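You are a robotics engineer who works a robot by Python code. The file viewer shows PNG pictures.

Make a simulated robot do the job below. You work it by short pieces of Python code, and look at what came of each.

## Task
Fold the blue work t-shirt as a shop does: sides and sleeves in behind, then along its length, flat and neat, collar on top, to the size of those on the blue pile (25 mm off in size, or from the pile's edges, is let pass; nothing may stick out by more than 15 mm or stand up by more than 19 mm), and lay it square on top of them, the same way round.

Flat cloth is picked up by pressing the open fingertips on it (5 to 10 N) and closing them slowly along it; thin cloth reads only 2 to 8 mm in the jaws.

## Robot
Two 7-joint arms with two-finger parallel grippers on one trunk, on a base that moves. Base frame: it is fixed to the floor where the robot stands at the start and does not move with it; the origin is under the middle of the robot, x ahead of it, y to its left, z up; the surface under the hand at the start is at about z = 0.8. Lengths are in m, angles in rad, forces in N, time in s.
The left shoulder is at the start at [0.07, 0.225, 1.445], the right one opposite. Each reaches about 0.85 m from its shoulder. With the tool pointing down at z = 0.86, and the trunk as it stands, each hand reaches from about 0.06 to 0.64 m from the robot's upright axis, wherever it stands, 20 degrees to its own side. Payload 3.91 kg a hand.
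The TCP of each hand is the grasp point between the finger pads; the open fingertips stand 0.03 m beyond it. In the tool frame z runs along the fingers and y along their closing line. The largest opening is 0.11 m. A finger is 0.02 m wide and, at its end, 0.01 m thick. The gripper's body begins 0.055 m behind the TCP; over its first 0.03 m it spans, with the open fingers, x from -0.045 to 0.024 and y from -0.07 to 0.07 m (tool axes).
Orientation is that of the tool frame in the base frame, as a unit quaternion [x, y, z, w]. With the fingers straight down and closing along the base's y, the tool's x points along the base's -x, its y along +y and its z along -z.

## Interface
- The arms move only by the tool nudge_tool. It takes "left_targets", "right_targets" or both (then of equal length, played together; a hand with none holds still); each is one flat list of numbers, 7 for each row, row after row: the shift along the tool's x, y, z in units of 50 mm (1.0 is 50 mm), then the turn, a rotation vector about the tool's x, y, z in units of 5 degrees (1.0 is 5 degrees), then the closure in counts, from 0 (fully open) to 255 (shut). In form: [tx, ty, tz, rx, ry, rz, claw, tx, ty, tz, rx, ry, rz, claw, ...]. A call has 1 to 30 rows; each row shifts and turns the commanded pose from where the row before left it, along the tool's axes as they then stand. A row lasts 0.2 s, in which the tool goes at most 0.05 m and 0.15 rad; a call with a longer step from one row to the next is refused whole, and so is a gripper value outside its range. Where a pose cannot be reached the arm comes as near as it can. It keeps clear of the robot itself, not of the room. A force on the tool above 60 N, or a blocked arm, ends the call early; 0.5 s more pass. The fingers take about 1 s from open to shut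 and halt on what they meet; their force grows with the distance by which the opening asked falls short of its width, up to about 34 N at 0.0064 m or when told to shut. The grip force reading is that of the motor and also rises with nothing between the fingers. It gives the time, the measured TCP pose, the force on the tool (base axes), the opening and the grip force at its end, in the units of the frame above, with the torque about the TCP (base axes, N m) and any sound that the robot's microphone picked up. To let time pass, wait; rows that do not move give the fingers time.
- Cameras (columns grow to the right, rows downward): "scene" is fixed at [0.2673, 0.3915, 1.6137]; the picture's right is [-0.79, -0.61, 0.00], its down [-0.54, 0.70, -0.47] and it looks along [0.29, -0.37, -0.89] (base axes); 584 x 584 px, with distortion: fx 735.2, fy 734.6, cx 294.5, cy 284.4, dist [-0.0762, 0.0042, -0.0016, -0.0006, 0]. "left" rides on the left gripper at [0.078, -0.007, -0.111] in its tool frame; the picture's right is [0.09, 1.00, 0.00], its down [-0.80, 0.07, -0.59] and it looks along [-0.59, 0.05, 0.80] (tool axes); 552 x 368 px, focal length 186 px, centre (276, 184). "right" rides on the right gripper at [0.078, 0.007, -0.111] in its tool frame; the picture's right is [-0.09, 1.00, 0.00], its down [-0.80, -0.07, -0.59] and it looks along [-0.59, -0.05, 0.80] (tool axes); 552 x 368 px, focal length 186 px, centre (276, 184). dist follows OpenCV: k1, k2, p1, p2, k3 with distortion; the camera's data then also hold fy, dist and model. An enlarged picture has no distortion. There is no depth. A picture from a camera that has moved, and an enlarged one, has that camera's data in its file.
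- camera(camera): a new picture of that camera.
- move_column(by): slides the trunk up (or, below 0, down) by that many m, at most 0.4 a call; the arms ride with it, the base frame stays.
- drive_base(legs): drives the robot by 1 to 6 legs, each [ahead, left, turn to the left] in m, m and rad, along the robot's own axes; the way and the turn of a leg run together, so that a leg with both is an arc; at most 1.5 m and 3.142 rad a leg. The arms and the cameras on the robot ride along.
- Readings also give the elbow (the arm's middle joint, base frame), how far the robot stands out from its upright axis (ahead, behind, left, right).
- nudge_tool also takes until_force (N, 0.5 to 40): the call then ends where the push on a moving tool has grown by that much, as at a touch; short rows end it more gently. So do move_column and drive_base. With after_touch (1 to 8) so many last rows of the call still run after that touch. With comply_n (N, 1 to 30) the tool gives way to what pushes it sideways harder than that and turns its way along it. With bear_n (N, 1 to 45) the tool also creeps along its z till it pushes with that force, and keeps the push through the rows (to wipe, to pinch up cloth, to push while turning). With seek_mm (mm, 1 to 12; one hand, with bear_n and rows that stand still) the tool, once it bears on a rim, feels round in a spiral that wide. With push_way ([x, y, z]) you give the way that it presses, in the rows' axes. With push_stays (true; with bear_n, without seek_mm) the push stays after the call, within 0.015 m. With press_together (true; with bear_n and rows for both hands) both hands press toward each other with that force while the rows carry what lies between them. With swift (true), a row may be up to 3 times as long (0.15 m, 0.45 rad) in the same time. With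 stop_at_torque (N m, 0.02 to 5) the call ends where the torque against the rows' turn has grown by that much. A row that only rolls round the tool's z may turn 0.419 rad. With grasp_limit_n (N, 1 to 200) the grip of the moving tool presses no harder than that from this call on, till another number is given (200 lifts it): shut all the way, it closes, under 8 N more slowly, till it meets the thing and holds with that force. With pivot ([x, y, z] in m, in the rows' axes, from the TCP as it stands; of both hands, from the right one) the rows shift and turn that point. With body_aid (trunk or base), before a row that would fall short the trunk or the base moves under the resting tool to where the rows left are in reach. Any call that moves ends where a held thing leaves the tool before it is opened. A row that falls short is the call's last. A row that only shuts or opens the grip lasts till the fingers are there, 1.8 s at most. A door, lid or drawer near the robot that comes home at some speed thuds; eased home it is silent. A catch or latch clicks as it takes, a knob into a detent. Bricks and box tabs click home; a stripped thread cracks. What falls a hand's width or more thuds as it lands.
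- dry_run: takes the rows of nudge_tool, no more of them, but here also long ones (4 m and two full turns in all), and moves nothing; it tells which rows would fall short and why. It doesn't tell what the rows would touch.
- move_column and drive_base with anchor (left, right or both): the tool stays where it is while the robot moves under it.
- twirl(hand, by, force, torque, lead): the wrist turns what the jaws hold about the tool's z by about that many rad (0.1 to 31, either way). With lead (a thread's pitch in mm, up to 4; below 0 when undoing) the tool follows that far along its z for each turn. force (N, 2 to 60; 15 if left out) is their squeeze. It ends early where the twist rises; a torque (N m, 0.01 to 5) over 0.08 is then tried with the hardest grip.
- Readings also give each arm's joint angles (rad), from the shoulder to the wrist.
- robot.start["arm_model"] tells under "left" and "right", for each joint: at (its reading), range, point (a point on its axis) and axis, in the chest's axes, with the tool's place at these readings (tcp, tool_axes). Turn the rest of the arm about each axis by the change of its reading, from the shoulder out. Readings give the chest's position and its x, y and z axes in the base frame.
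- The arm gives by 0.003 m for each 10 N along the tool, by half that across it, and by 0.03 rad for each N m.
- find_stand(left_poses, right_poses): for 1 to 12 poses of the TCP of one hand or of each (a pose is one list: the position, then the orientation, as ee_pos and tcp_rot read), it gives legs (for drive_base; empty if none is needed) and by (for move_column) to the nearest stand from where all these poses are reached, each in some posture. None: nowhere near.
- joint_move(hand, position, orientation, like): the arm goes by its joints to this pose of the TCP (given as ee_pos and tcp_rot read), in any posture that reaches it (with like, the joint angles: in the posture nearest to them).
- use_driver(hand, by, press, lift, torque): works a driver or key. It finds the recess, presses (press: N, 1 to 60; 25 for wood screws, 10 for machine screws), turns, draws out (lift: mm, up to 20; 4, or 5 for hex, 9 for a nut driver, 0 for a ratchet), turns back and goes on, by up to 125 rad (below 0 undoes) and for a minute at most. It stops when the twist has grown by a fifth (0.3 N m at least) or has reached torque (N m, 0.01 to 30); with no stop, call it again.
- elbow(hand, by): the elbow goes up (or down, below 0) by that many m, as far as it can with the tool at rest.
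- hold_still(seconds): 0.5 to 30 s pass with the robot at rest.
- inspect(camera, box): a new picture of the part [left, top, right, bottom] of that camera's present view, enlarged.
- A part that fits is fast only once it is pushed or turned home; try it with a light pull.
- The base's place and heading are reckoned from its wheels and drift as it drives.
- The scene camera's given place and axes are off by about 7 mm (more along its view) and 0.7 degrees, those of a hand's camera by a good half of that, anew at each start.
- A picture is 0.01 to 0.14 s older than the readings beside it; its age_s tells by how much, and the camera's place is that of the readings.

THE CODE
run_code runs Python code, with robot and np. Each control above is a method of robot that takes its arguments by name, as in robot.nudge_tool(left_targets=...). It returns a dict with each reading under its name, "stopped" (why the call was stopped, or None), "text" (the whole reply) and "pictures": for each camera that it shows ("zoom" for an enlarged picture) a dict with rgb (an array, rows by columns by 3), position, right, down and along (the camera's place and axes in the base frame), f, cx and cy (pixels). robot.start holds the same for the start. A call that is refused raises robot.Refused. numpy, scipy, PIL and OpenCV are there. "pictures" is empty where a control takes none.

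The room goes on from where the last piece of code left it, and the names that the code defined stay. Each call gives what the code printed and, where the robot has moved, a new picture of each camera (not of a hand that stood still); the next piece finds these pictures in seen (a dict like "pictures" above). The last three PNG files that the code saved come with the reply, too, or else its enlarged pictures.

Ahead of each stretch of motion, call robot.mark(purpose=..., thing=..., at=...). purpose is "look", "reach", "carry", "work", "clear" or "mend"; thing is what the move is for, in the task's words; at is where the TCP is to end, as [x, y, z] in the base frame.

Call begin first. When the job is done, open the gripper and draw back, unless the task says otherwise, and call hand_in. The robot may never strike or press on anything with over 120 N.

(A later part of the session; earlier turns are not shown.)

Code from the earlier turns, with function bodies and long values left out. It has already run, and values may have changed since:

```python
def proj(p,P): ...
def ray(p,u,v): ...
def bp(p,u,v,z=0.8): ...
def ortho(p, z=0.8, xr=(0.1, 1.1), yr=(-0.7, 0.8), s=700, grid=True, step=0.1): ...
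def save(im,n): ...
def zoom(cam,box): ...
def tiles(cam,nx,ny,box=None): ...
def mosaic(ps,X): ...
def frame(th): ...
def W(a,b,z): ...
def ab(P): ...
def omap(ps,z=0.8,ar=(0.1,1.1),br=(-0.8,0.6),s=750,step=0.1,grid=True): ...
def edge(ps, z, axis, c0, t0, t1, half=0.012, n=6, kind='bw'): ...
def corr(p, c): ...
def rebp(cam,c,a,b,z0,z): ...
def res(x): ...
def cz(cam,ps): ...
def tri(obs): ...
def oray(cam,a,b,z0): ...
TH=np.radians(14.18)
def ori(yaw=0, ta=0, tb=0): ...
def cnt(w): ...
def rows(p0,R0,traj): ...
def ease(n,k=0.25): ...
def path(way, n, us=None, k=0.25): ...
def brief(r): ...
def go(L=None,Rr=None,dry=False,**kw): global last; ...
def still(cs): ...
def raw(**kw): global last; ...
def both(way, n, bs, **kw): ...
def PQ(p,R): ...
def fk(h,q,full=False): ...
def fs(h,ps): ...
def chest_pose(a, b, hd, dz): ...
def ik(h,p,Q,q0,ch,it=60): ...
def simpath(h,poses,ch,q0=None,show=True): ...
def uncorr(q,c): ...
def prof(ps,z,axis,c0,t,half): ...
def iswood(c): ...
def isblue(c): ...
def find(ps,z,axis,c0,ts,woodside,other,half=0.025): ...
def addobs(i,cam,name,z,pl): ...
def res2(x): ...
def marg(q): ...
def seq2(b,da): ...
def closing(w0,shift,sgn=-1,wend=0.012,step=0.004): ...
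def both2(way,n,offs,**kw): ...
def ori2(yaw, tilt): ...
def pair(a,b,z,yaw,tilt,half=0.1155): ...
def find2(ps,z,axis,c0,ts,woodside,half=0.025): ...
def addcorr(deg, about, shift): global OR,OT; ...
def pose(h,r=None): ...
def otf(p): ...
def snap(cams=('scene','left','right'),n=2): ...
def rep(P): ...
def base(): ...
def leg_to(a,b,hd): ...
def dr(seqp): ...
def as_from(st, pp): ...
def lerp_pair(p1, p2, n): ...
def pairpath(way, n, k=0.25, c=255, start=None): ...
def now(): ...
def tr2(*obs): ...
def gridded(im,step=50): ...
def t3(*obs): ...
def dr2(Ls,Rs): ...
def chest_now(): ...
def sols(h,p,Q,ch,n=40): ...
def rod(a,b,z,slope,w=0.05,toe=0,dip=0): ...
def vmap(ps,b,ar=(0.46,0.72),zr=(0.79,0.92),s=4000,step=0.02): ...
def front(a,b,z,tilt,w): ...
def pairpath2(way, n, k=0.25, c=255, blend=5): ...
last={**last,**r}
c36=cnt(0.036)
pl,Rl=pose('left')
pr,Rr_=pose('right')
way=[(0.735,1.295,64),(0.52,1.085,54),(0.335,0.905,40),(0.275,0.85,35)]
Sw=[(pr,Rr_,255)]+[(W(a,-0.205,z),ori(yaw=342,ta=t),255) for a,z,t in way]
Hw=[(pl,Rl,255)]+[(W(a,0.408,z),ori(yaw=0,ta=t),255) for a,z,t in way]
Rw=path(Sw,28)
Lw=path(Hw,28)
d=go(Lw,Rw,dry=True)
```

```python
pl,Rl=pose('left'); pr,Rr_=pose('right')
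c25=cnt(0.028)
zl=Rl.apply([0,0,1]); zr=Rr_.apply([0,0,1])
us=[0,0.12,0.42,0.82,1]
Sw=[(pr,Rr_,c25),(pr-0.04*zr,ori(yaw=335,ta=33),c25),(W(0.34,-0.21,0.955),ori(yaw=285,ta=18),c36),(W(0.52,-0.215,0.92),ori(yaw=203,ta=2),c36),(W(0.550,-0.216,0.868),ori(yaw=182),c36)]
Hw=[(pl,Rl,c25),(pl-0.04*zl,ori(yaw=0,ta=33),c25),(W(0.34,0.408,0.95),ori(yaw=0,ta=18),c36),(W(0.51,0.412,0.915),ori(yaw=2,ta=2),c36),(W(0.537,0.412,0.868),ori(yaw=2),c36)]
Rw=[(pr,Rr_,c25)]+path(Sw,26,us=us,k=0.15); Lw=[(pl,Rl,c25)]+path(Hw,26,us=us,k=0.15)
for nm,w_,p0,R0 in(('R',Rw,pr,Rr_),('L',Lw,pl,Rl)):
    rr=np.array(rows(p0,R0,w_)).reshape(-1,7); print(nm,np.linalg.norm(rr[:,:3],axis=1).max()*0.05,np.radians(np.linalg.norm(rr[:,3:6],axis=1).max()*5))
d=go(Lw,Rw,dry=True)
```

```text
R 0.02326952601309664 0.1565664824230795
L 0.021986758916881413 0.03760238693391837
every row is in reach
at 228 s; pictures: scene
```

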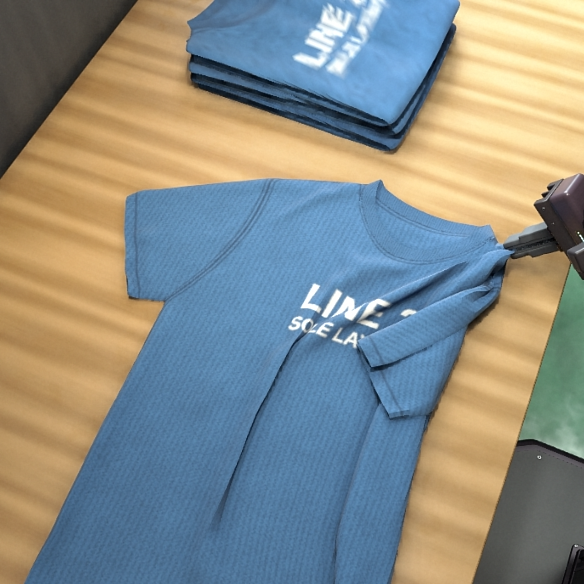

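```python
Rw=[(pr,Rr_,c25)]+path(Sw,29,us=us,k=0.15); Lw=[(pl,Rl,c25)]+path(Hw,29,us=us,k=0.15)
robot.mark(purpose="reach",thing="blue work t-shirt: first side fold line at shoulder and hem",at=rep(W(0.55,-0.216,0.833)))
r=go(Lw,Rw,grasp_limit_n=200)
ps=snap(('scene','left','right'),2)
save(omap(ps['scene'],z=0.803,ar=(0.2,0.9),br=(-0.35,0.4),s=1300,step=0.05),'m_scene.png')
save(omap(ps['left'],z=0.803,ar=(0.42,0.72),br=(0.25,0.5),s=3000,step=0.02),'m_left.png')
save(omap(ps['right'],z=0.803,ar=(0.38,0.68),br=(-0.32,-0.1),s=3000,step=0.02),'m_right.png')
```

```text
t=235.8 stopped=None
 left: ab=[0.5376 0.4124 0.8669] z^=[ 0.  0. -1.] x^=[-0.04  1.    0.  ] F=[ 1.4 -0.2  1.2] w=0.0357 g=0.1 q=[0.866, 0.67, -1.374, 0.806, -0.997, -0.201, 0.073] elb=[0.3  0.43 1.29]
 right: ab=[ 0.5503 -0.2162  0.8671] z^=[ 0.  0. -1.] x^=[ 0.03 -1.   -0.  ] F=[ 1.1  0.  -1.1] w=0.0361 g=0.1 q=[0.88, 0.483, -1.342, 0.782, -1.033, -0.321, 0.089] elb=[ 0.31 -0.32  1.27]
at 236 s; pictures: scene, right, left, m_scene.png, m_left.png, m_right.png
```

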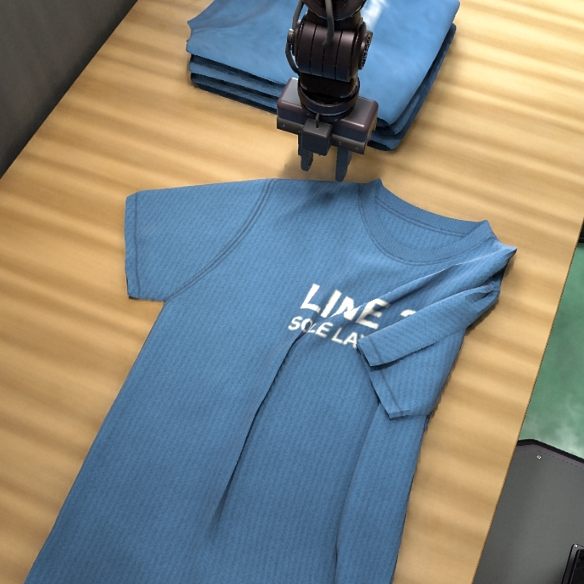

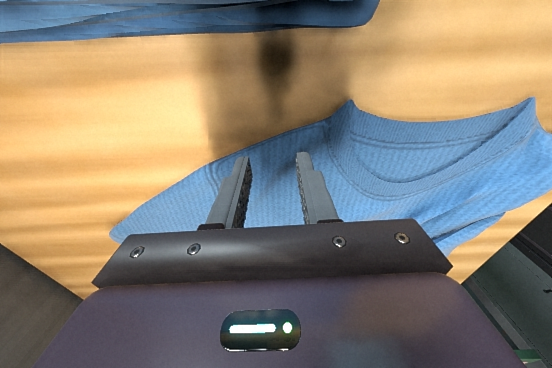

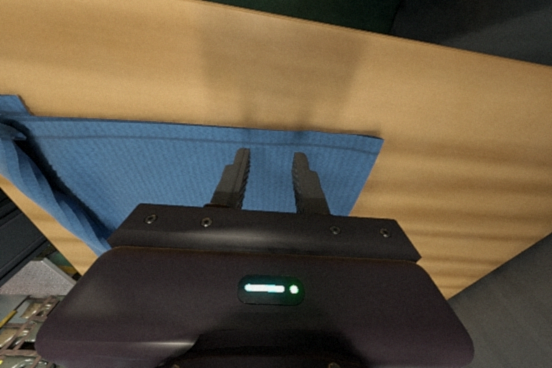

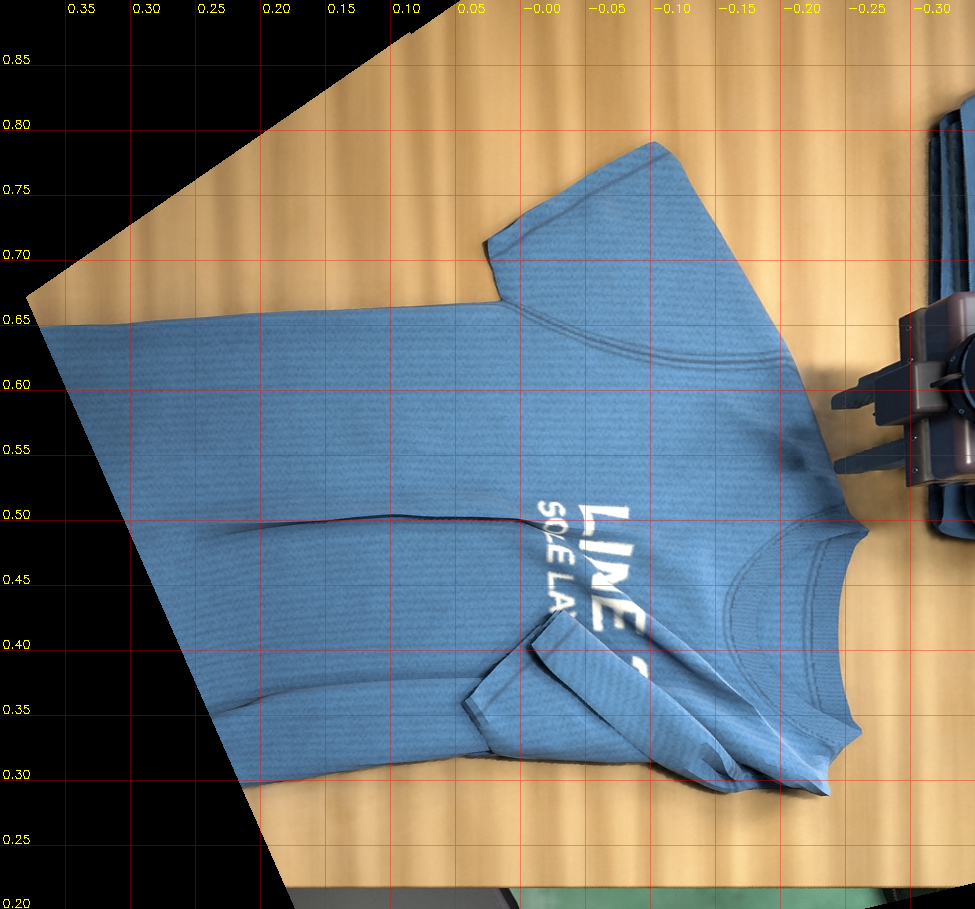

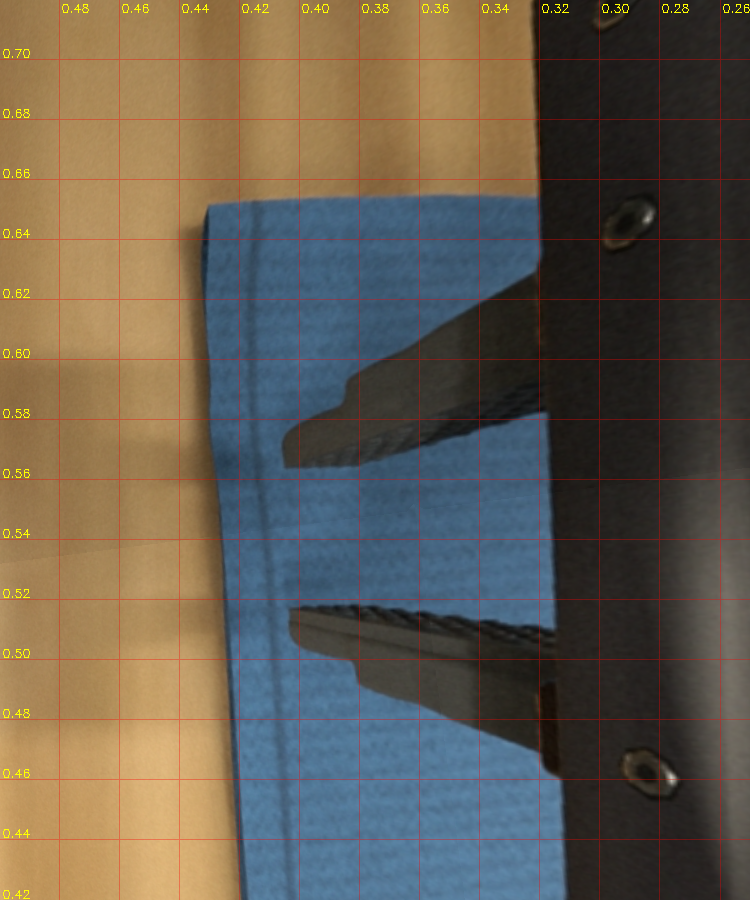

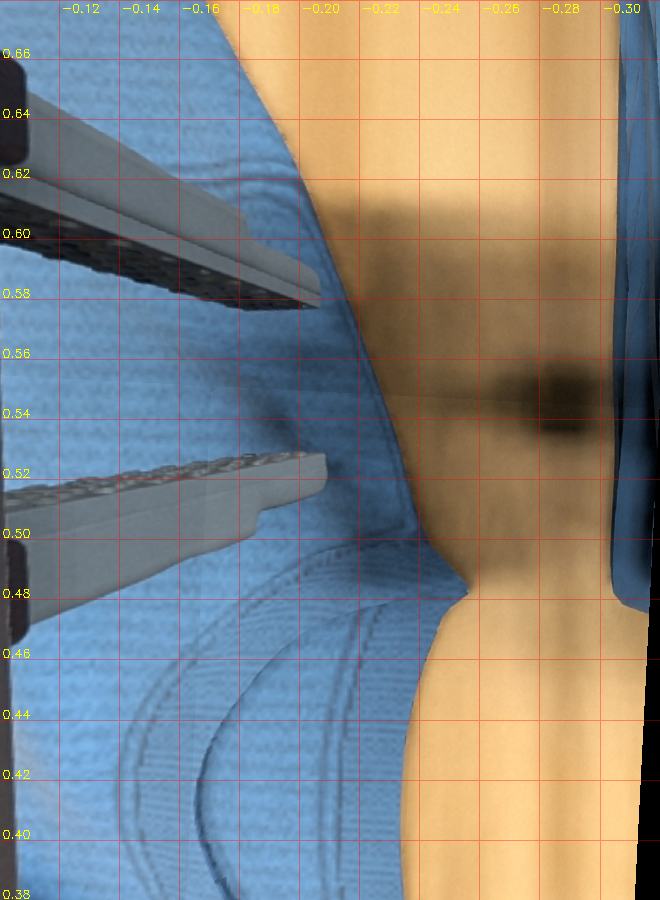

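```python
pl,Rl=pose('left'); pr,Rr_=pose('right')
r=go(path([(pl,Rl,c36),(W(0.537,0.413,0.836),ori(yaw=1),c36)],5),path([(pr,Rr_,c36),(W(0.543,-0.209,0.836),ori(yaw=181),c36)],5))
r=raw(left_targets=still([c36]*7),right_targets=still([c36]*7),bear_n=7.5)
cl=still([cnt(w) for w in (0.030,0.024,0.018,0.012)]+[255]*3)
r=raw(left_targets=cl,right_targets=cl,bear_n=7.5,grasp_limit_n=200)
for h in('left','right'):
    if last[h+'_grip_force']<25: r=raw(**{h+'_targets':still([255]*3)},grasp_limit_n=30)
```

```text
t=237.6 stopped=None
 left: ab=[0.5364 0.4129 0.8367] z^=[-0. -0. -1.] x^=[-0.02  1.   -0.  ] F=[ 2.5 -0.   3.3] w=0.0357 g=0.0 q=[0.848, 0.567, -1.403, 0.616, -0.937, -0.138, -0.021] elb=[0.31 0.4  1.27]
 right: ab=[ 0.5427 -0.2091  0.8367] z^=[-0.  0. -1.] x^=[ 0.02 -1.   -0.  ] F=[ 0.4 -0.2 -1. ] w=0.0323 g=0.0 q=[0.846, 0.408, -1.36, 0.66, -0.967, -0.298, 0.047] elb=[ 0.31 -0.29  1.26]
t=239.3 stopped=None
 left: ab=[0.5364 0.4133 0.8329] z^=[-0. -0. -1.] x^=[-0.02  1.   -0.  ] F=[ 2.4 -0.1  6.4] w=0.0357 g=0.0 q=[0.848, 0.541, -1.408, 0.567, -0.93, -0.124, -0.037] elb=[0.31 0.39 1.27]
 right: ab=[ 0.5434 -0.2092  0.8324] z^=[-0.  0. -1.] x^=[ 0.02 -1.   -0.  ] F=[0.5 0.7 7.1] w=0.0353 g=0.2 q=[0.85, 0.377, -1.363, 0.599, -0.956, -0.279, 0.023] elb=[ 0.32 -0.29  1.26]
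t=247.0 stopped=None
 left: ab=[0.5372 0.4128 0.8328] z^=[-0.   -0.01 -1.  ] x^=[-0.01  1.   -0.01] F=[3.6 1.6 7. ] w=0.0042 g=34.4 q=[0.85, 0.534, -1.408, 0.555, -0.93, -0.117, -0.044] elb=[0.31 0.39 1.27]
 right: ab=[ 0.5437 -0.2089  0.8324] z^=[-0. -0. -1.] x^=[ 0.02 -1.    0.  ] F=[-0.1 -0.8  7.3] w=0.0042 g=11.3 q=[0.848, 0.379, -1.361, 0.606, -0.953, -0.286, 0.03] elb=[ 0.32 -0.29  1.26]
t=247.6 stopped=None
 left: ab=[0.5373 0.4128 0.8328] z^=[-0.01 -0.01 -1.  ] x^=[-0.01  1.   -0.01] F=[3.3 1.1 7.1] w=0.0042 g=34.1 q=[0.85, 0.536, -1.408, 0.56, -0.932, -0.119, -0.042] elb=[0.31 0.39 1.27]
 right: ab=[ 0.5436 -0.2088  0.8325] z^=[ 0. -0. -1.] x^=[ 0.02 -1.    0.  ] F=[ 1.4 -0.3  5.2] w=0.0034 g=33.9 q=[0.846, 0.384, -1.361, 0.616, -0.953, -0.288, 0.031] elb=[ 0.32 -0.29  1.26]
at 248 s; pictures: scene, right, left
```

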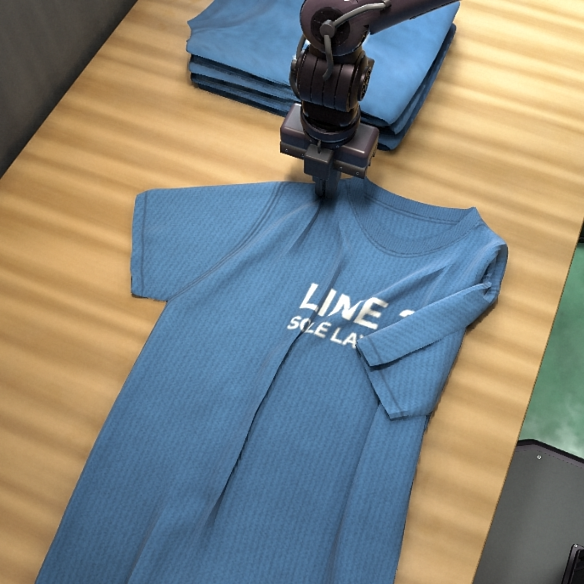

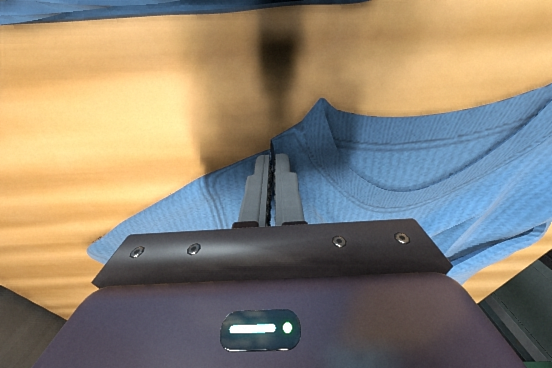

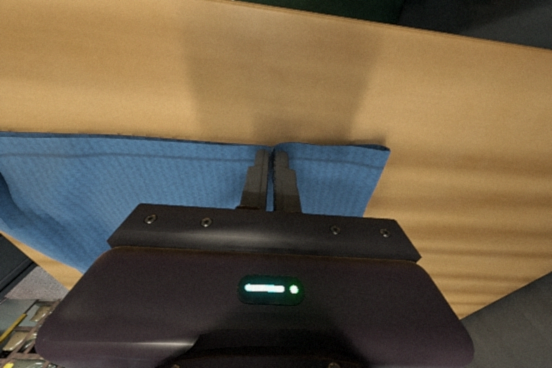

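```python
pl,Rl=pose('left'); pr,Rr_=pose('right')
way=[(0.545,0.93,10),(0.61,1.16,42),(0.72,1.33,60),(0.83,1.37,68)]
Sw=[(pr,Rr_,255)]+[(W(a,-0.211,z),ori(yaw=180,ta=t),255) for a,z,t in way]
Hw=[(pl,Rl,255)]+[(W(a,0.414,z),ori(yaw=0,ta=t),255) for a,z,t in way]
Rw=path(Sw,26); Lw=path(Hw,26)
d=go(Lw,Rw,dry=True)
if 'every row' in d['text']:
    robot.mark(purpose="work",thing="blue work t-shirt: fold the first side and sleeve in behind",at=rep(W(0.83,-0.211,1.37)))
    r=go(Lw,Rw)
    z2=zoom('right',[230,60,552,275]); z3=zoom('left',[0,40,330,260])
```

```text
every row is in reach
t=253.3 stopped=None
 left: ab=[0.8285 0.4124 1.3697] z^=[ 0.93 -0.   -0.37] x^=[0. 1. 0.] F=[ 0.7 -0.6  3.2] w=0.0042 g=34.4 q=[1.318, 0.876, -1.044, 1.199, -0.557, -0.396, -0.147] elb=[0.31 0.48 1.4 ]
 right: ab=[ 0.8305 -0.2115  1.3671] z^=[ 0.93 -0.   -0.38] x^=[-0. -1. -0.] F=[ 2.6  0.2 -1.2] w=0.0034 g=34.2 q=[1.323, 0.693, -1.061, 1.241, -0.543, -0.59, -0.103] elb=[ 0.34 -0.37  1.39]
at 253 s; pictures: scene, right, left, 733_zoom.png, 734_zoom.png
```

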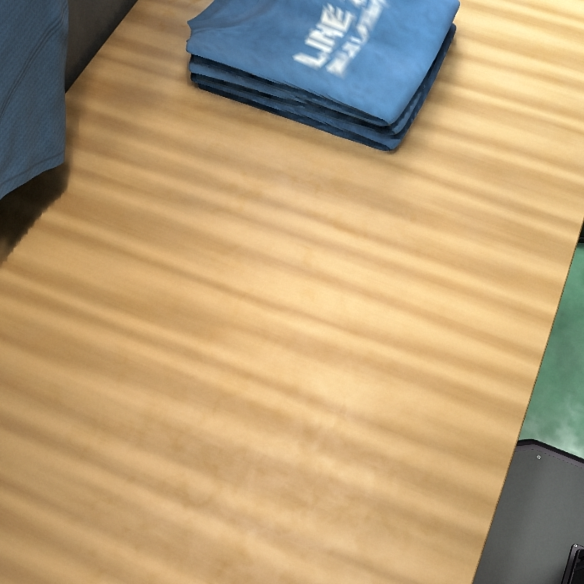

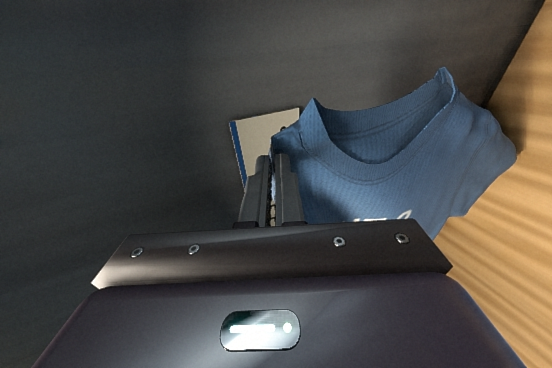

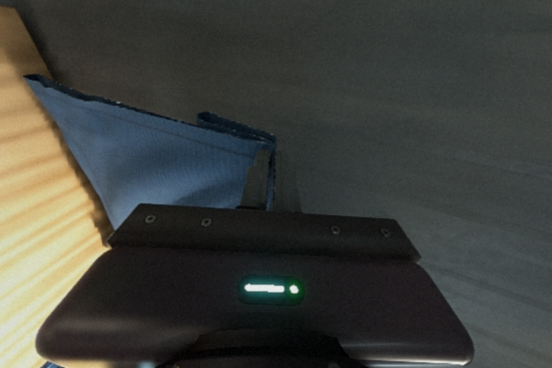

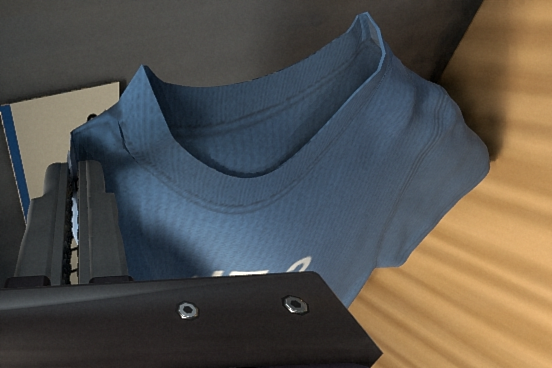

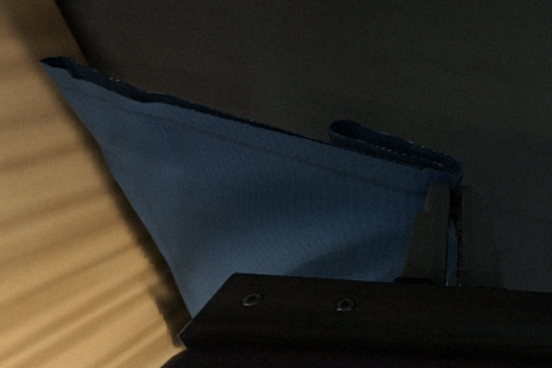

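```python
pl,Rl=pose('left'); pr,Rr_=pose('right')
way=[(0.77,1.315,66),(0.53,1.085,56),(0.335,0.90,47),(0.268,0.843,45)]
Sw=[(pr,Rr_,255)]+[(W(a,-0.211,z),ori(yaw=180,ta=t),255) for a,z,t in way]
Hw=[(pl,Rl,255)]+[(W(a,0.414,z),ori(yaw=0,ta=t),255) for a,z,t in way]
Rw=path(Sw,30); Lw=path(Hw,30)
d=go(Lw,Rw,dry=True)
if 'every row' in d['text']:
    robot.mark(purpose="work",thing="blue work t-shirt: lay it print down with the first side folded on its back",at=rep(W(0.268,-0.211,0.843)))
    r=go(Lw,Rw)
    ps=snap(('scene','left'),2)
    save(omap(ps['scene'],z=0.803,ar=(0.2,0.9),br=(-0.35,0.4),s=1300,step=0.05),'m_scene.png')
```

```text
every row is in reach
t=262.1 stopped=None
 left: ab=[0.268  0.4133 0.8426] z^=[ 0.71  0.   -0.7 ] x^=[-0.  1.  0.] F=[ 2.4 -1.6  4.2] w=0.0042 g=34.1 q=[0.065, 1.087, -1.747, 1.517, 0.949, -0.335, -0.279] elb=[0.12 0.52 1.29]
 right: ab=[ 0.2685 -0.213   0.8423] z^=[ 0.71  0.01 -0.71] x^=[ 0.01 -1.   -0.  ] F=[ 3.   0.3 -1. ] w=0.0034 g=34.1 q=[0.155, 0.923, -1.85, 1.583, 1.021, -0.499, -0.442] elb=[ 0.12 -0.42  1.25]
at 262 s; pictures: scene, right, left, m_scene.png
```

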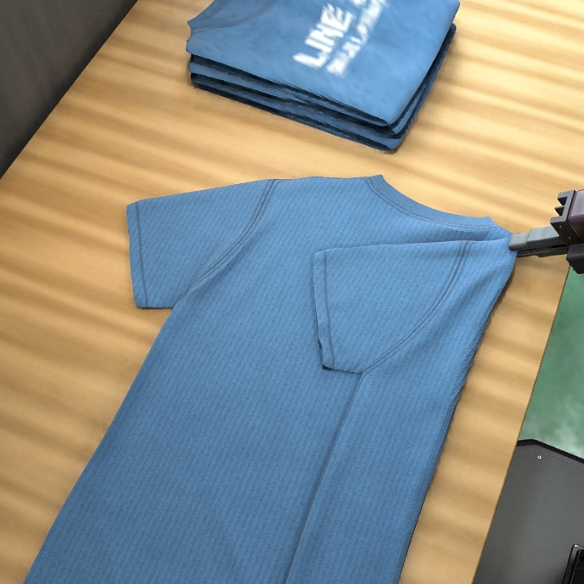

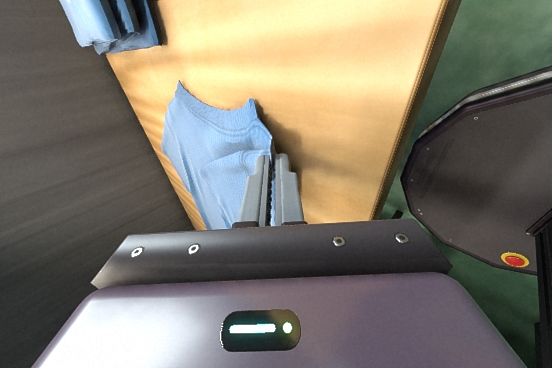

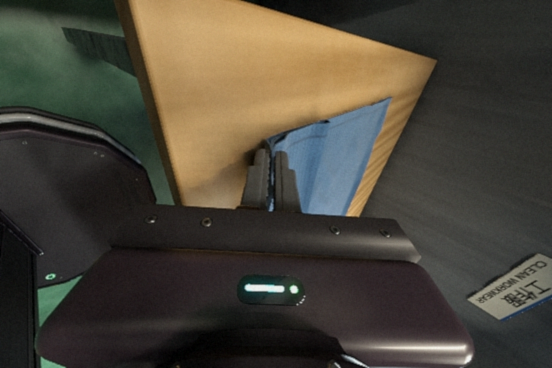

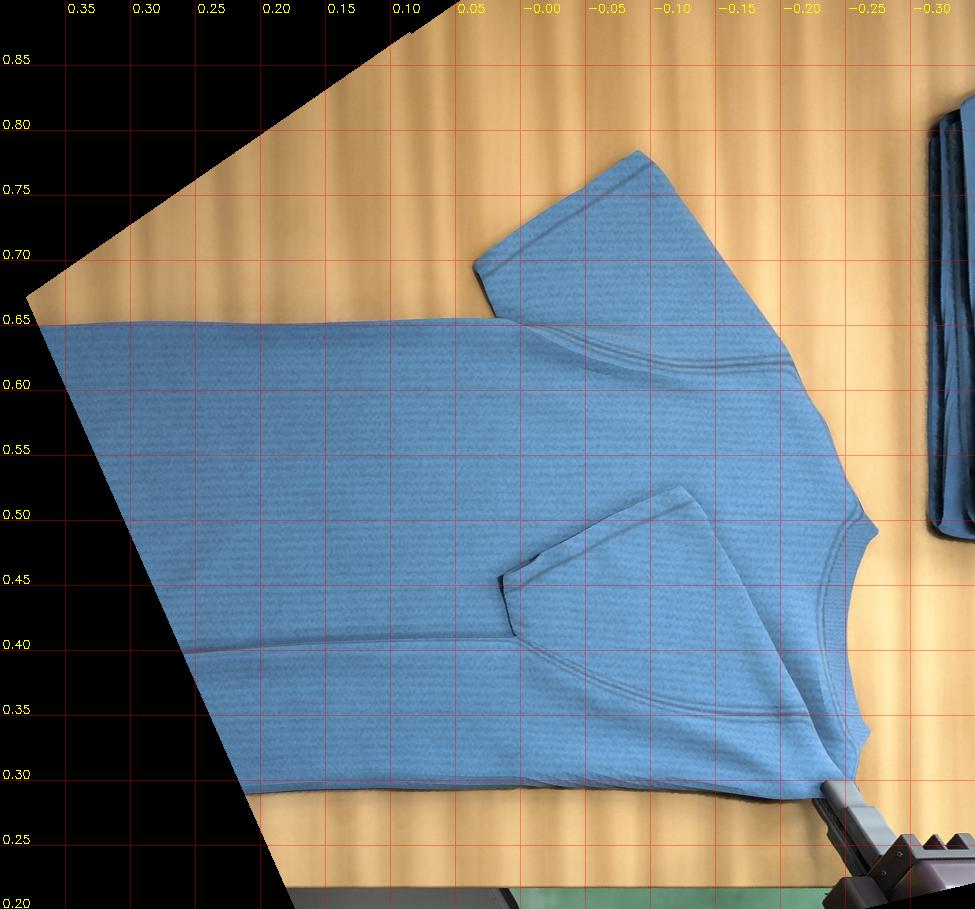

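```python
z1=zoom('scene',[370,200,560,390]); z2=zoom('scene',[320,380,524,584]); z3=zoom('left',[230,70,410,220]); z4=zoom('right',[150,70,330,220])
```

```text
at 262 s; pictures: 748_zoom.png, 749_zoom.png, 750_zoom.png
```

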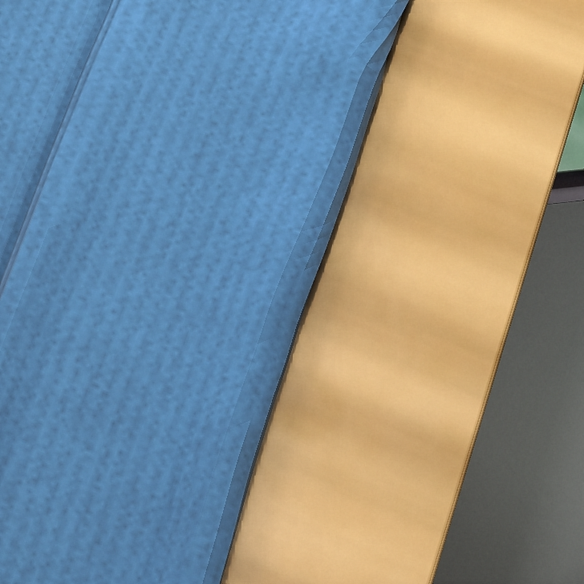

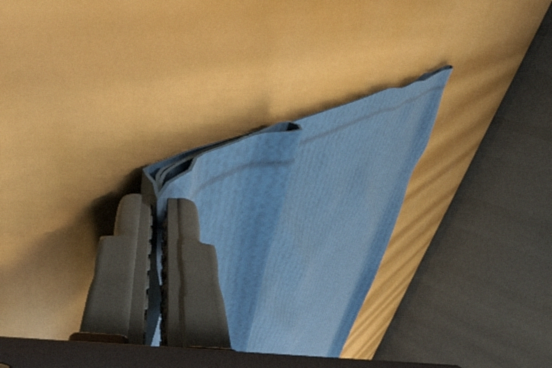

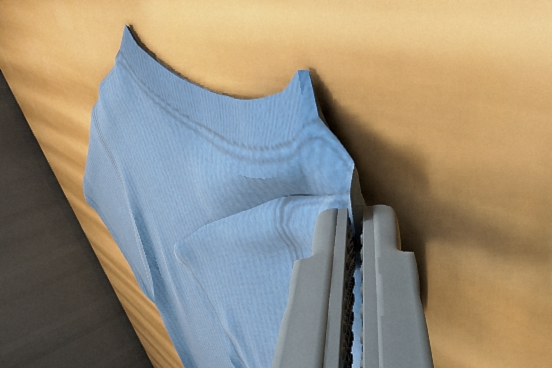

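```python
pl,Rl=pose('left'); pr,Rr_=pose('right')
c22=cnt(0.022); c30=cnt(0.031)
zl=Rl.apply([0,0,1]); zr=Rr_.apply([0,0,1])
us=[0,0.18,0.55,1]
Sw=[(pr,Rr_,c22),(pr-0.04*zr,ori(yaw=180,ta=44),c22),(W(0.30,-0.195,0.98),ori(yaw=180,ta=25),c30),(W(0.50,-0.12,1.03),ori(yaw=180,ta=5),c30)]
Hw=[(pl,Rl,c22),(pl-0.04*zl,ori(yaw=0,ta=44),c22),(W(0.29,0.413,0.97),ori(yaw=0,ta=25),c30),(W(0.46,0.413,1.03),ori(yaw=0,ta=5),c30)]
Rw=[(pr,Rr_,c22)]+path(Sw,17,us=us); Lw=[(pl,Rl,c22)]+path(Hw,17,us=us)
d=go(Lw,Rw,dry=True)
if 'every row' in d['text']:
    robot.mark(purpose="reach",thing="blue work t-shirt: second sleeve and hem corner",at=rep(W(0.75,-0.087,0.833)))
    r=go(Lw,Rw,grasp_limit_n=200)
    ps=snap(('scene','left','right'),2)
    save(omap(ps['scene'],z=0.805,ar=(0.2,0.9),br=(-0.35,0.4),s=1300,step=0.05),'m_scene.png')
    save(omap(ps['left'],z=0.805,ar=(0.2,0.8),br=(0.2,0.55),s=1600,step=0.05),'m_left.png')
```

```text
every row is in reach
t=266.8 stopped=None
 left: ab=[0.4609 0.4135 1.0301] z^=[ 0.09 -0.   -1.  ] x^=[-0.  1. -0.] F=[0.6 1.1 3.3] w=0.0312 g=0.1 q=[0.824, 1.236, -1.166, 1.752, -1.216, -0.314, 0.421] elb=[0.2  0.54 1.37]
 right: ab=[ 0.4996 -0.1188  1.0289] z^=[ 0.09 -0.   -1.  ] x^=[-0. -1.  0.] F=[ 1.1 -1.1 -0.2] w=0.0304 g=0.0 q=[1.147, 0.696, -1.492, 1.632, -1.326, -0.401, 0.857] elb=[ 0.32 -0.37  1.35]
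at 267 s; pictures: scene, right, left, m_scene.png, m_left.png
```

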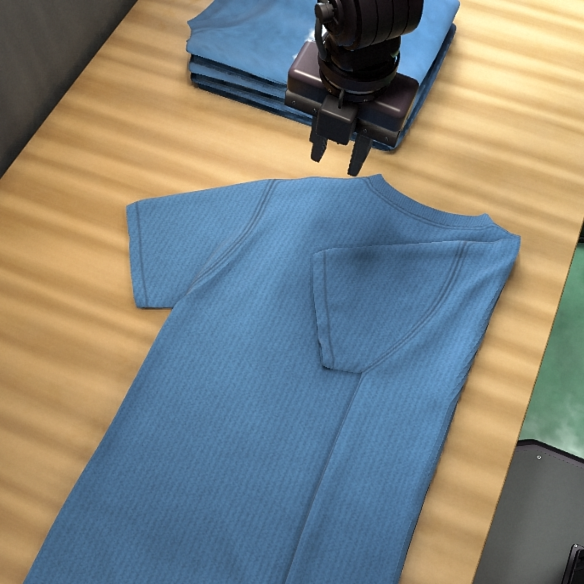

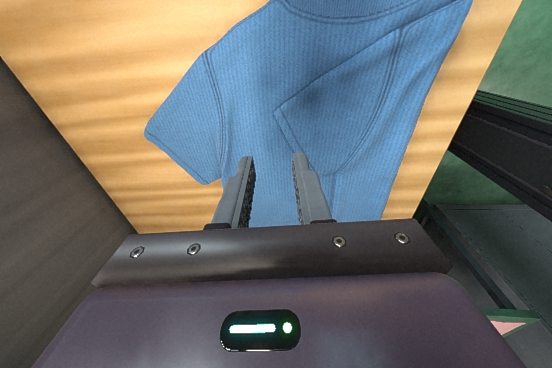

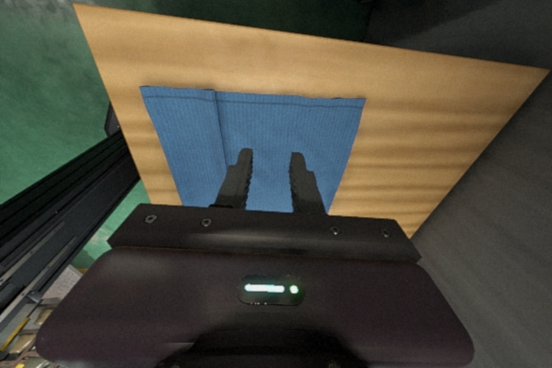

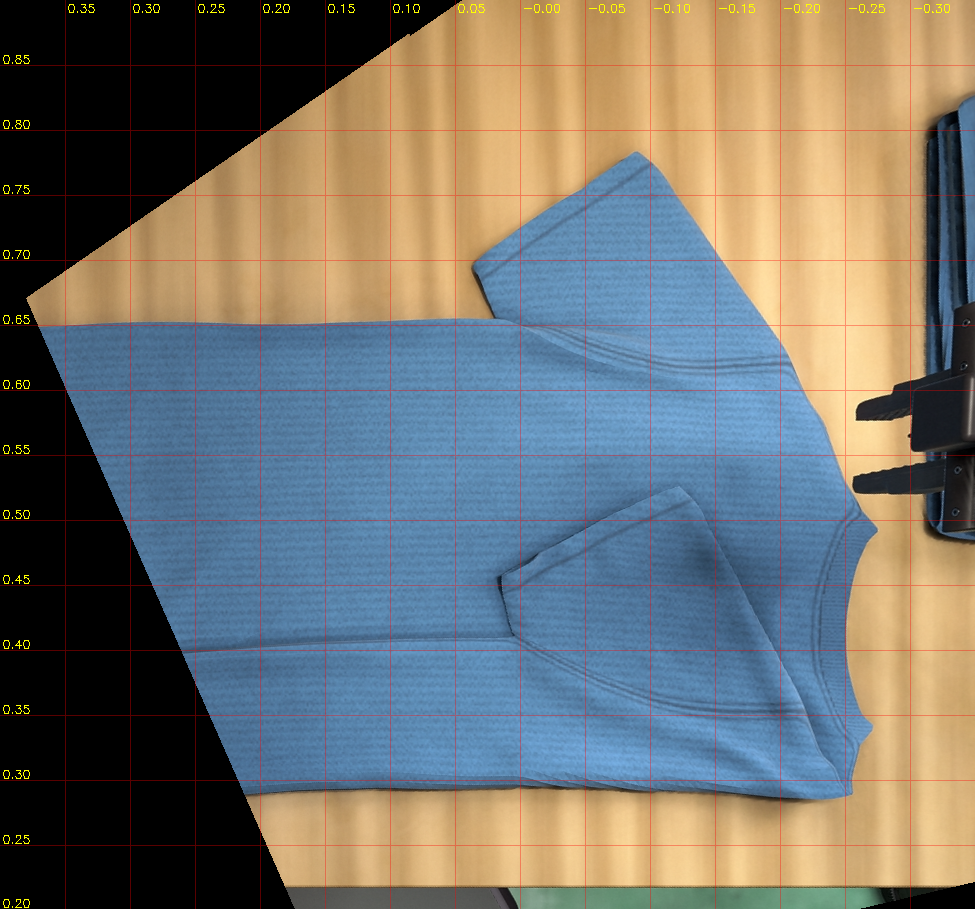

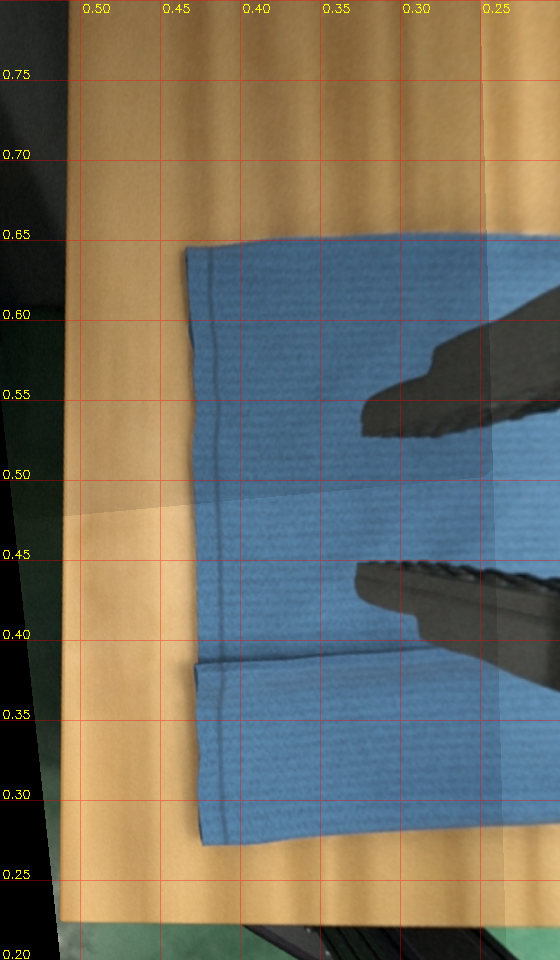

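```python
r=robot.drive_base(legs=[[0.125,0.0,0.0]]); last={**last,**r}; print(r['stopped'])
r=robot.move_column(by=-0.12); last={**last,**r}; brief(last)
print(ab(base()[0]),np.degrees(base()[1]-TH))
ps=snap(('scene','left','right'),2)
save(omap(ps['scene'],z=0.803,ar=(0.5,0.85),br=(-0.33,0.1),s=2000,step=0.02),'m_scene.png')
save(omap(ps['left'],z=0.803,ar=(0.2,0.8),br=(0.25,0.55),s=1700,step=0.02),'m_left.png')
save(omap(ps['right'],z=0.803,ar=(0.5,0.85),br=(-0.33,0.1),s=2000,step=0.02),'m_right.png')
```

```text
None
t=270.9 stopped=None
 left: ab=[0.5861 0.4107 0.9102] z^=[ 0.08 -0.   -1.  ] x^=[-0.  1. -0.] F=[2.4 0.7 2.8] w=0.0312 g=0.0 q=[0.819, 1.23, -1.159, 1.745, -1.22, -0.314, 0.419] elb=[0.33 0.53 1.25]
 right: ab=[ 0.6243 -0.1218  0.9106] z^=[ 0.09 -0.   -1.  ] x^=[-0. -1.  0.] F=[ 1.2 -0.3 -0.5] w=0.0304 g=0.1 q=[1.145, 0.696, -1.485, 1.63, -1.328, -0.403, 0.853] elb=[ 0.44 -0.37  1.23]
[0.15189016 0.05343397 0.        ] -0.9665622710172302
at 271 s; pictures: scene, right, left, m_scene.png, m_left.png, m_right.png
```

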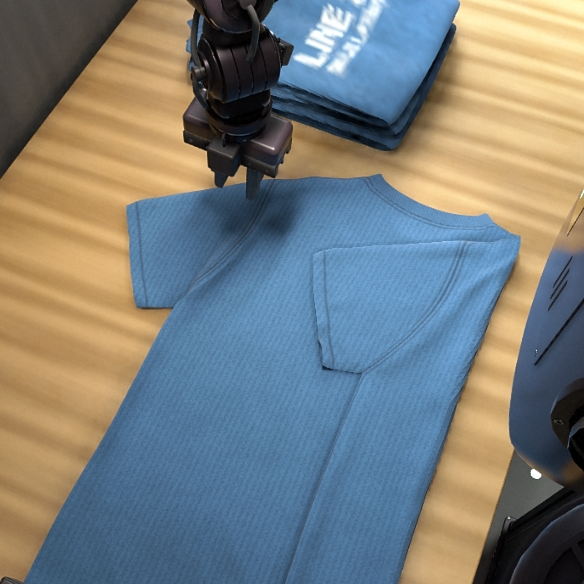

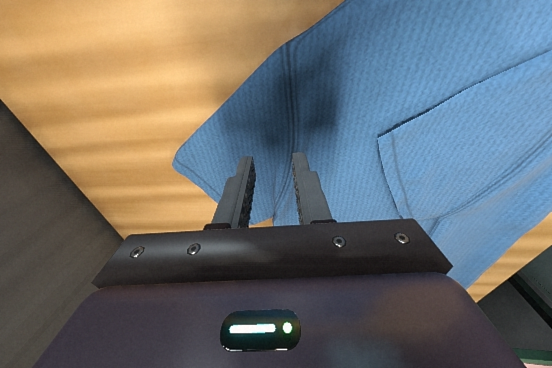

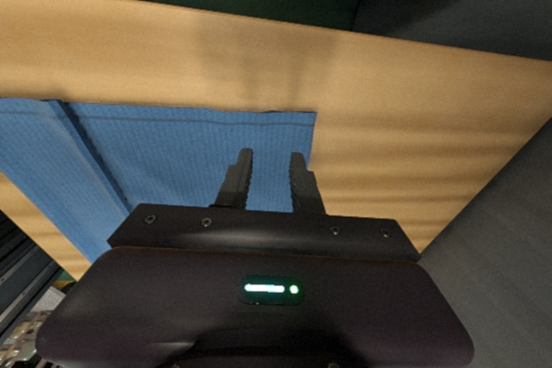

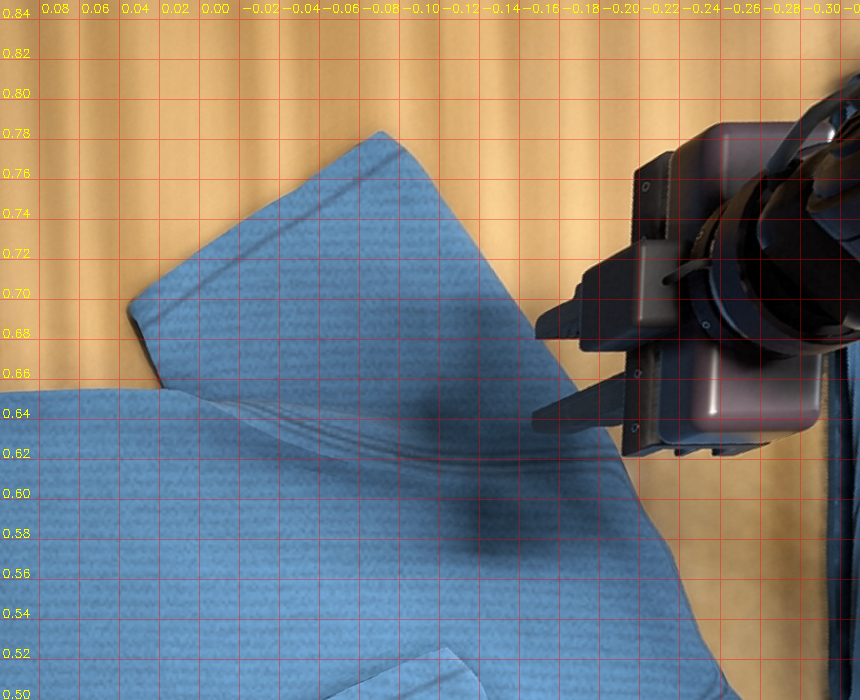

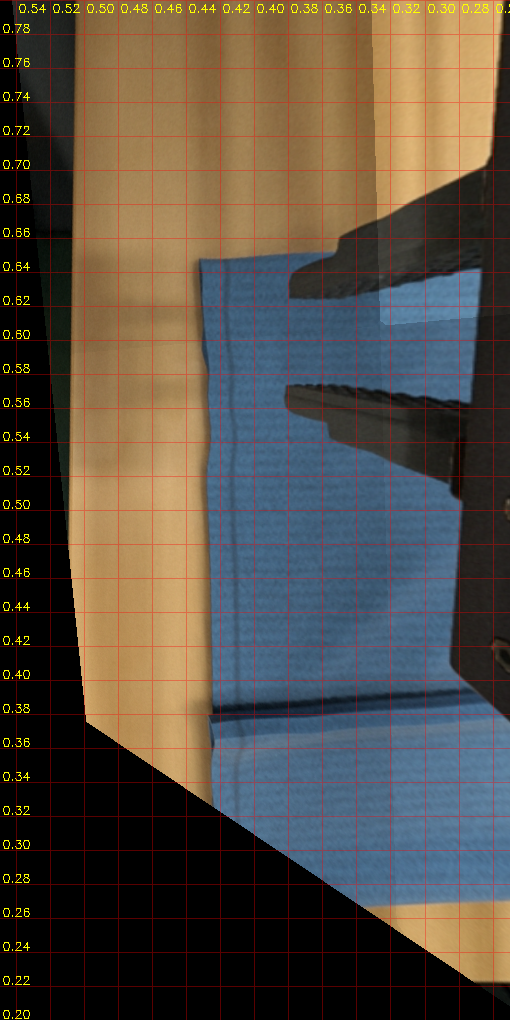

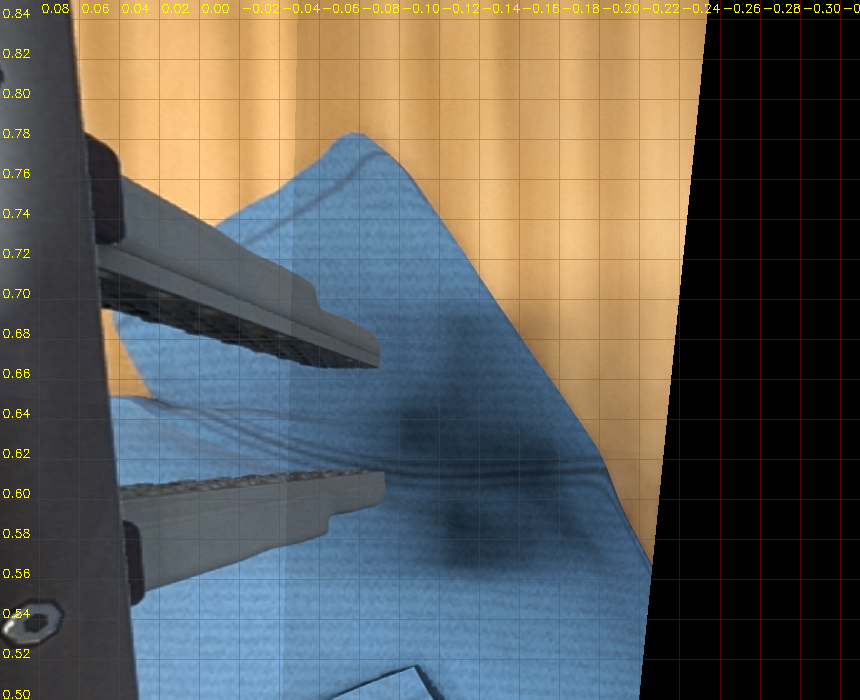

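```python
pl,Rl=pose('left'); pr,Rr_=pose('right')
RS=ori(yaw=180); RH=ori(yaw=0)
Rw=path([(pr,Rr_,c30),(W(0.725,-0.082,0.875),RS,c30),(W(0.7425,-0.076,0.836),RS,c30)],9,us=[0,.65,1])
Lw=path([(pl,Rl,c30),(W(0.615,0.414,0.87),RH,c30),(W(0.6205,0.415,0.836),RH,c30)],9,us=[0,.6,1])
def foldarc(a0,a1,b,z0,z1,h,yaw,tend,n):
    # fingertip path; tool leans to tend
    out=[]
    for s in ease(n,0.2):
        ph=np.pi*s; t=tend*min(1,s*1.15)
        tip=W((a0+a1)/2+(a0-a1)/2*(0.55*np.cos(ph)+0.45*(1-2*s)),b,z0+(z1-z0)*s+h*np.sin(ph)**0.9 if s<1 else z1)
        Q=ori(yaw=yaw,ta=t); out.append((tip-0.03*Q.apply([0,0,1]),Q,255))
    return out
for tend in (35,25,15):
    FS=foldarc(0.729,0.404,-0.076,0.803,0.822,0.105,180,tend,24); FH=foldarc(0.607,0.508,0.415,0.803,0.818,0.034,0,tend,24)
    d=go([Lw[-1]]+FH,[Rw[-1]]+FS,dry=True)
    if 'every row' in d['text']: break
print(tend)
for f,g in zip(FS[::2],FH[::2]):
    ts=ab(f[0]+0.03*f[1].apply([0,0,1])); th_=ab(g[0]+0.03*g[1].apply([0,0,1]))
    print(np.round(ts,3),np.round(th_,3),'rS %.3f rH %.3f d %.3f'%(np.hypot(ts[0]-0.558,ts[2]-0.803),np.hypot(th_[0]-0.55,th_[2]-0.803),np.linalg.norm(ts-th_)))
```

```text
every row is in reach
35
[ 0.727 -0.076  0.809] [0.606 0.415 0.805] rS 0.169 rH 0.056 d 0.506
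[ 0.717 -0.076  0.83 ] [0.603 0.415 0.812] rS 0.161 rH 0.054 d 0.504
[ 0.695 -0.076  0.86 ] [0.597 0.415 0.823] rS 0.148 rH 0.051 d 0.502
[ 0.664 -0.076  0.886] [0.587 0.415 0.832] rS 0.135 rH 0.047 d 0.500
[ 0.627 -0.076  0.905] [0.576 0.415 0.839] rS 0.123 rH 0.045 d 0.498
[ 0.587 -0.076  0.915] [0.564 0.415 0.843] rS 0.116 rH 0.043 d 0.497
[ 0.546 -0.076  0.917] [0.551 0.415 0.845] rS 0.115 rH 0.042 d 0.496
[ 0.506 -0.076  0.91 ] [0.539 0.415 0.844] rS 0.120 rH 0.042 d 0.497
[ 0.469 -0.076  0.895] [0.528 0.415 0.839] rS 0.128 rH 0.043 d 0.498
[ 0.438 -0.076  0.873] [0.518 0.415 0.833] rS 0.139 rH 0.044 d 0.499
[ 0.416 -0.076  0.847] [0.512 0.415 0.825] rS 0.149 rH 0.044 d 0.501
[ 0.406 -0.076  0.827] [0.509 0.415 0.82 ] rS 0.154 rH 0.045 d 0.502
at 271 s; pictures: scene
```

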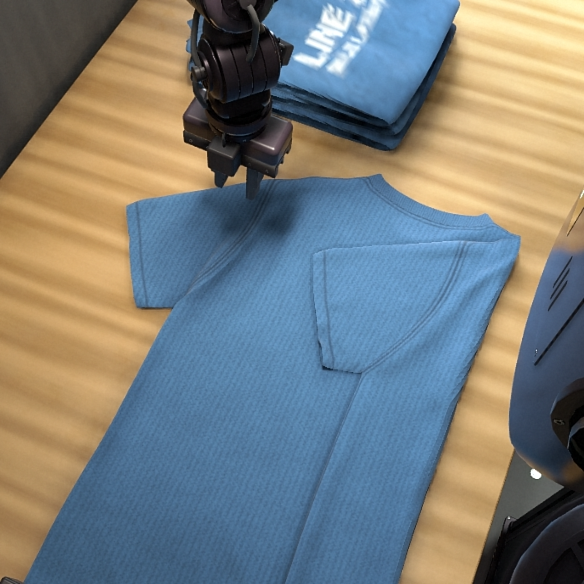

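```python
r=go(Lw,Rw)
r=raw(left_targets=still([c30]*7),right_targets=still([c30]*7),bear_n=7.5)
r=raw(left_targets=closing(0.031,1,sgn=-1,step=0.006),right_targets=closing(0.031,1,sgn=1,step=0.006),bear_n=7.5,grasp_limit_n=200)
for h in('left','right'):
    if last[h+'_grip_force']<25: r=raw(**{h+'_targets':still([255]*3)},grasp_limit_n=30)
z2=zoom('right',[190,80,360,230]); z3=zoom('left',[190,80,360,230])
```

```text
t=273.9 stopped=None
 left: ab=[0.6212 0.4144 0.8356] z^=[ 0. -0. -1.] x^=[ 0.  1. -0.] F=[1.2 0.7 2.2] w=0.0312 g=0.0 q=[0.822, 0.988, -1.216, 1.351, -1.182, -0.311, 0.243] elb=[0.38 0.5  1.21]
 right: ab=[ 0.7425 -0.0762  0.8352] z^=[ 0.  0. -1.] x^=[-0. -1. -0.] F=[ 2.6  0.1 -1. ] w=0.0304 g=0.2 q=[1.19, 0.093, -1.651, 0.545, -1.182, -0.098, 0.435] elb=[ 0.5  -0.2   1.21]
t=275.5 stopped=None
 left: ab=[0.6203 0.4145 0.8324] z^=[ 0. -0. -1.] x^=[-0.  1. -0.] F=[3.6 1.3 7.5] w=0.0312 g=0.1 q=[0.82, 0.979, -1.218, 1.335, -1.176, -0.309, 0.236] elb=[0.38 0.49 1.2 ]
 right: ab=[ 0.7424 -0.0758  0.8326] z^=[ 0.  0. -1.] x^=[-0. -1. -0.] F=[2.  0.1 5.3] w=0.0304 g=0.0 q=[1.185, 0.072, -1.658, 0.504, -1.173, -0.086, 0.421] elb=[ 0.5  -0.2   1.21]
t=277.1 stopped=None
 left: ab=[0.6088 0.4143 0.8323] z^=[ 0.01 -0.   -1.  ] x^=[-0.  1. -0.] F=[ 4.8 -0.5 10.2] w=0.003 g=33.8 q=[0.794, 1.014, -1.215, 1.393, -1.162, -0.314, 0.257] elb=[0.37 0.5  1.21]
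 right: ab=[ 0.7293 -0.0752  0.8325] z^=[ 0.01 -0.   -1.  ] x^=[-0. -1.  0.] F=[ 3.  -0.3  6.1] w=0.0027 g=4.6 q=[1.175, 0.155, -1.634, 0.672, -1.178, -0.15, 0.489] elb=[ 0.5  -0.22  1.21]
t=277.8 stopped=None
 left: ab=[0.6088 0.4143 0.8323] z^=[ 0.01 -0.   -1.  ] x^=[-0.  1. -0.] F=[4.5 0.1 9.7] w=0.003 g=33.7 q=[0.794, 1.014, -1.215, 1.391, -1.162, -0.314, 0.255] elb=[0.37 0.5  1.21]
 right: ab=[ 0.7291 -0.0752  0.8325] z^=[ 0.01  0.   -1.  ] x^=[ 0. -1. -0.] F=[ 3.  -0.9  7.4] w=0.0019 g=34.1 q=[1.175, 0.162, -1.635, 0.688, -1.173, -0.154, 0.487] elb=[ 0.5  -0.23  1.21]
at 278 s; pictures: scene, right, left, 787_zoom.png, 788_zoom.png
```

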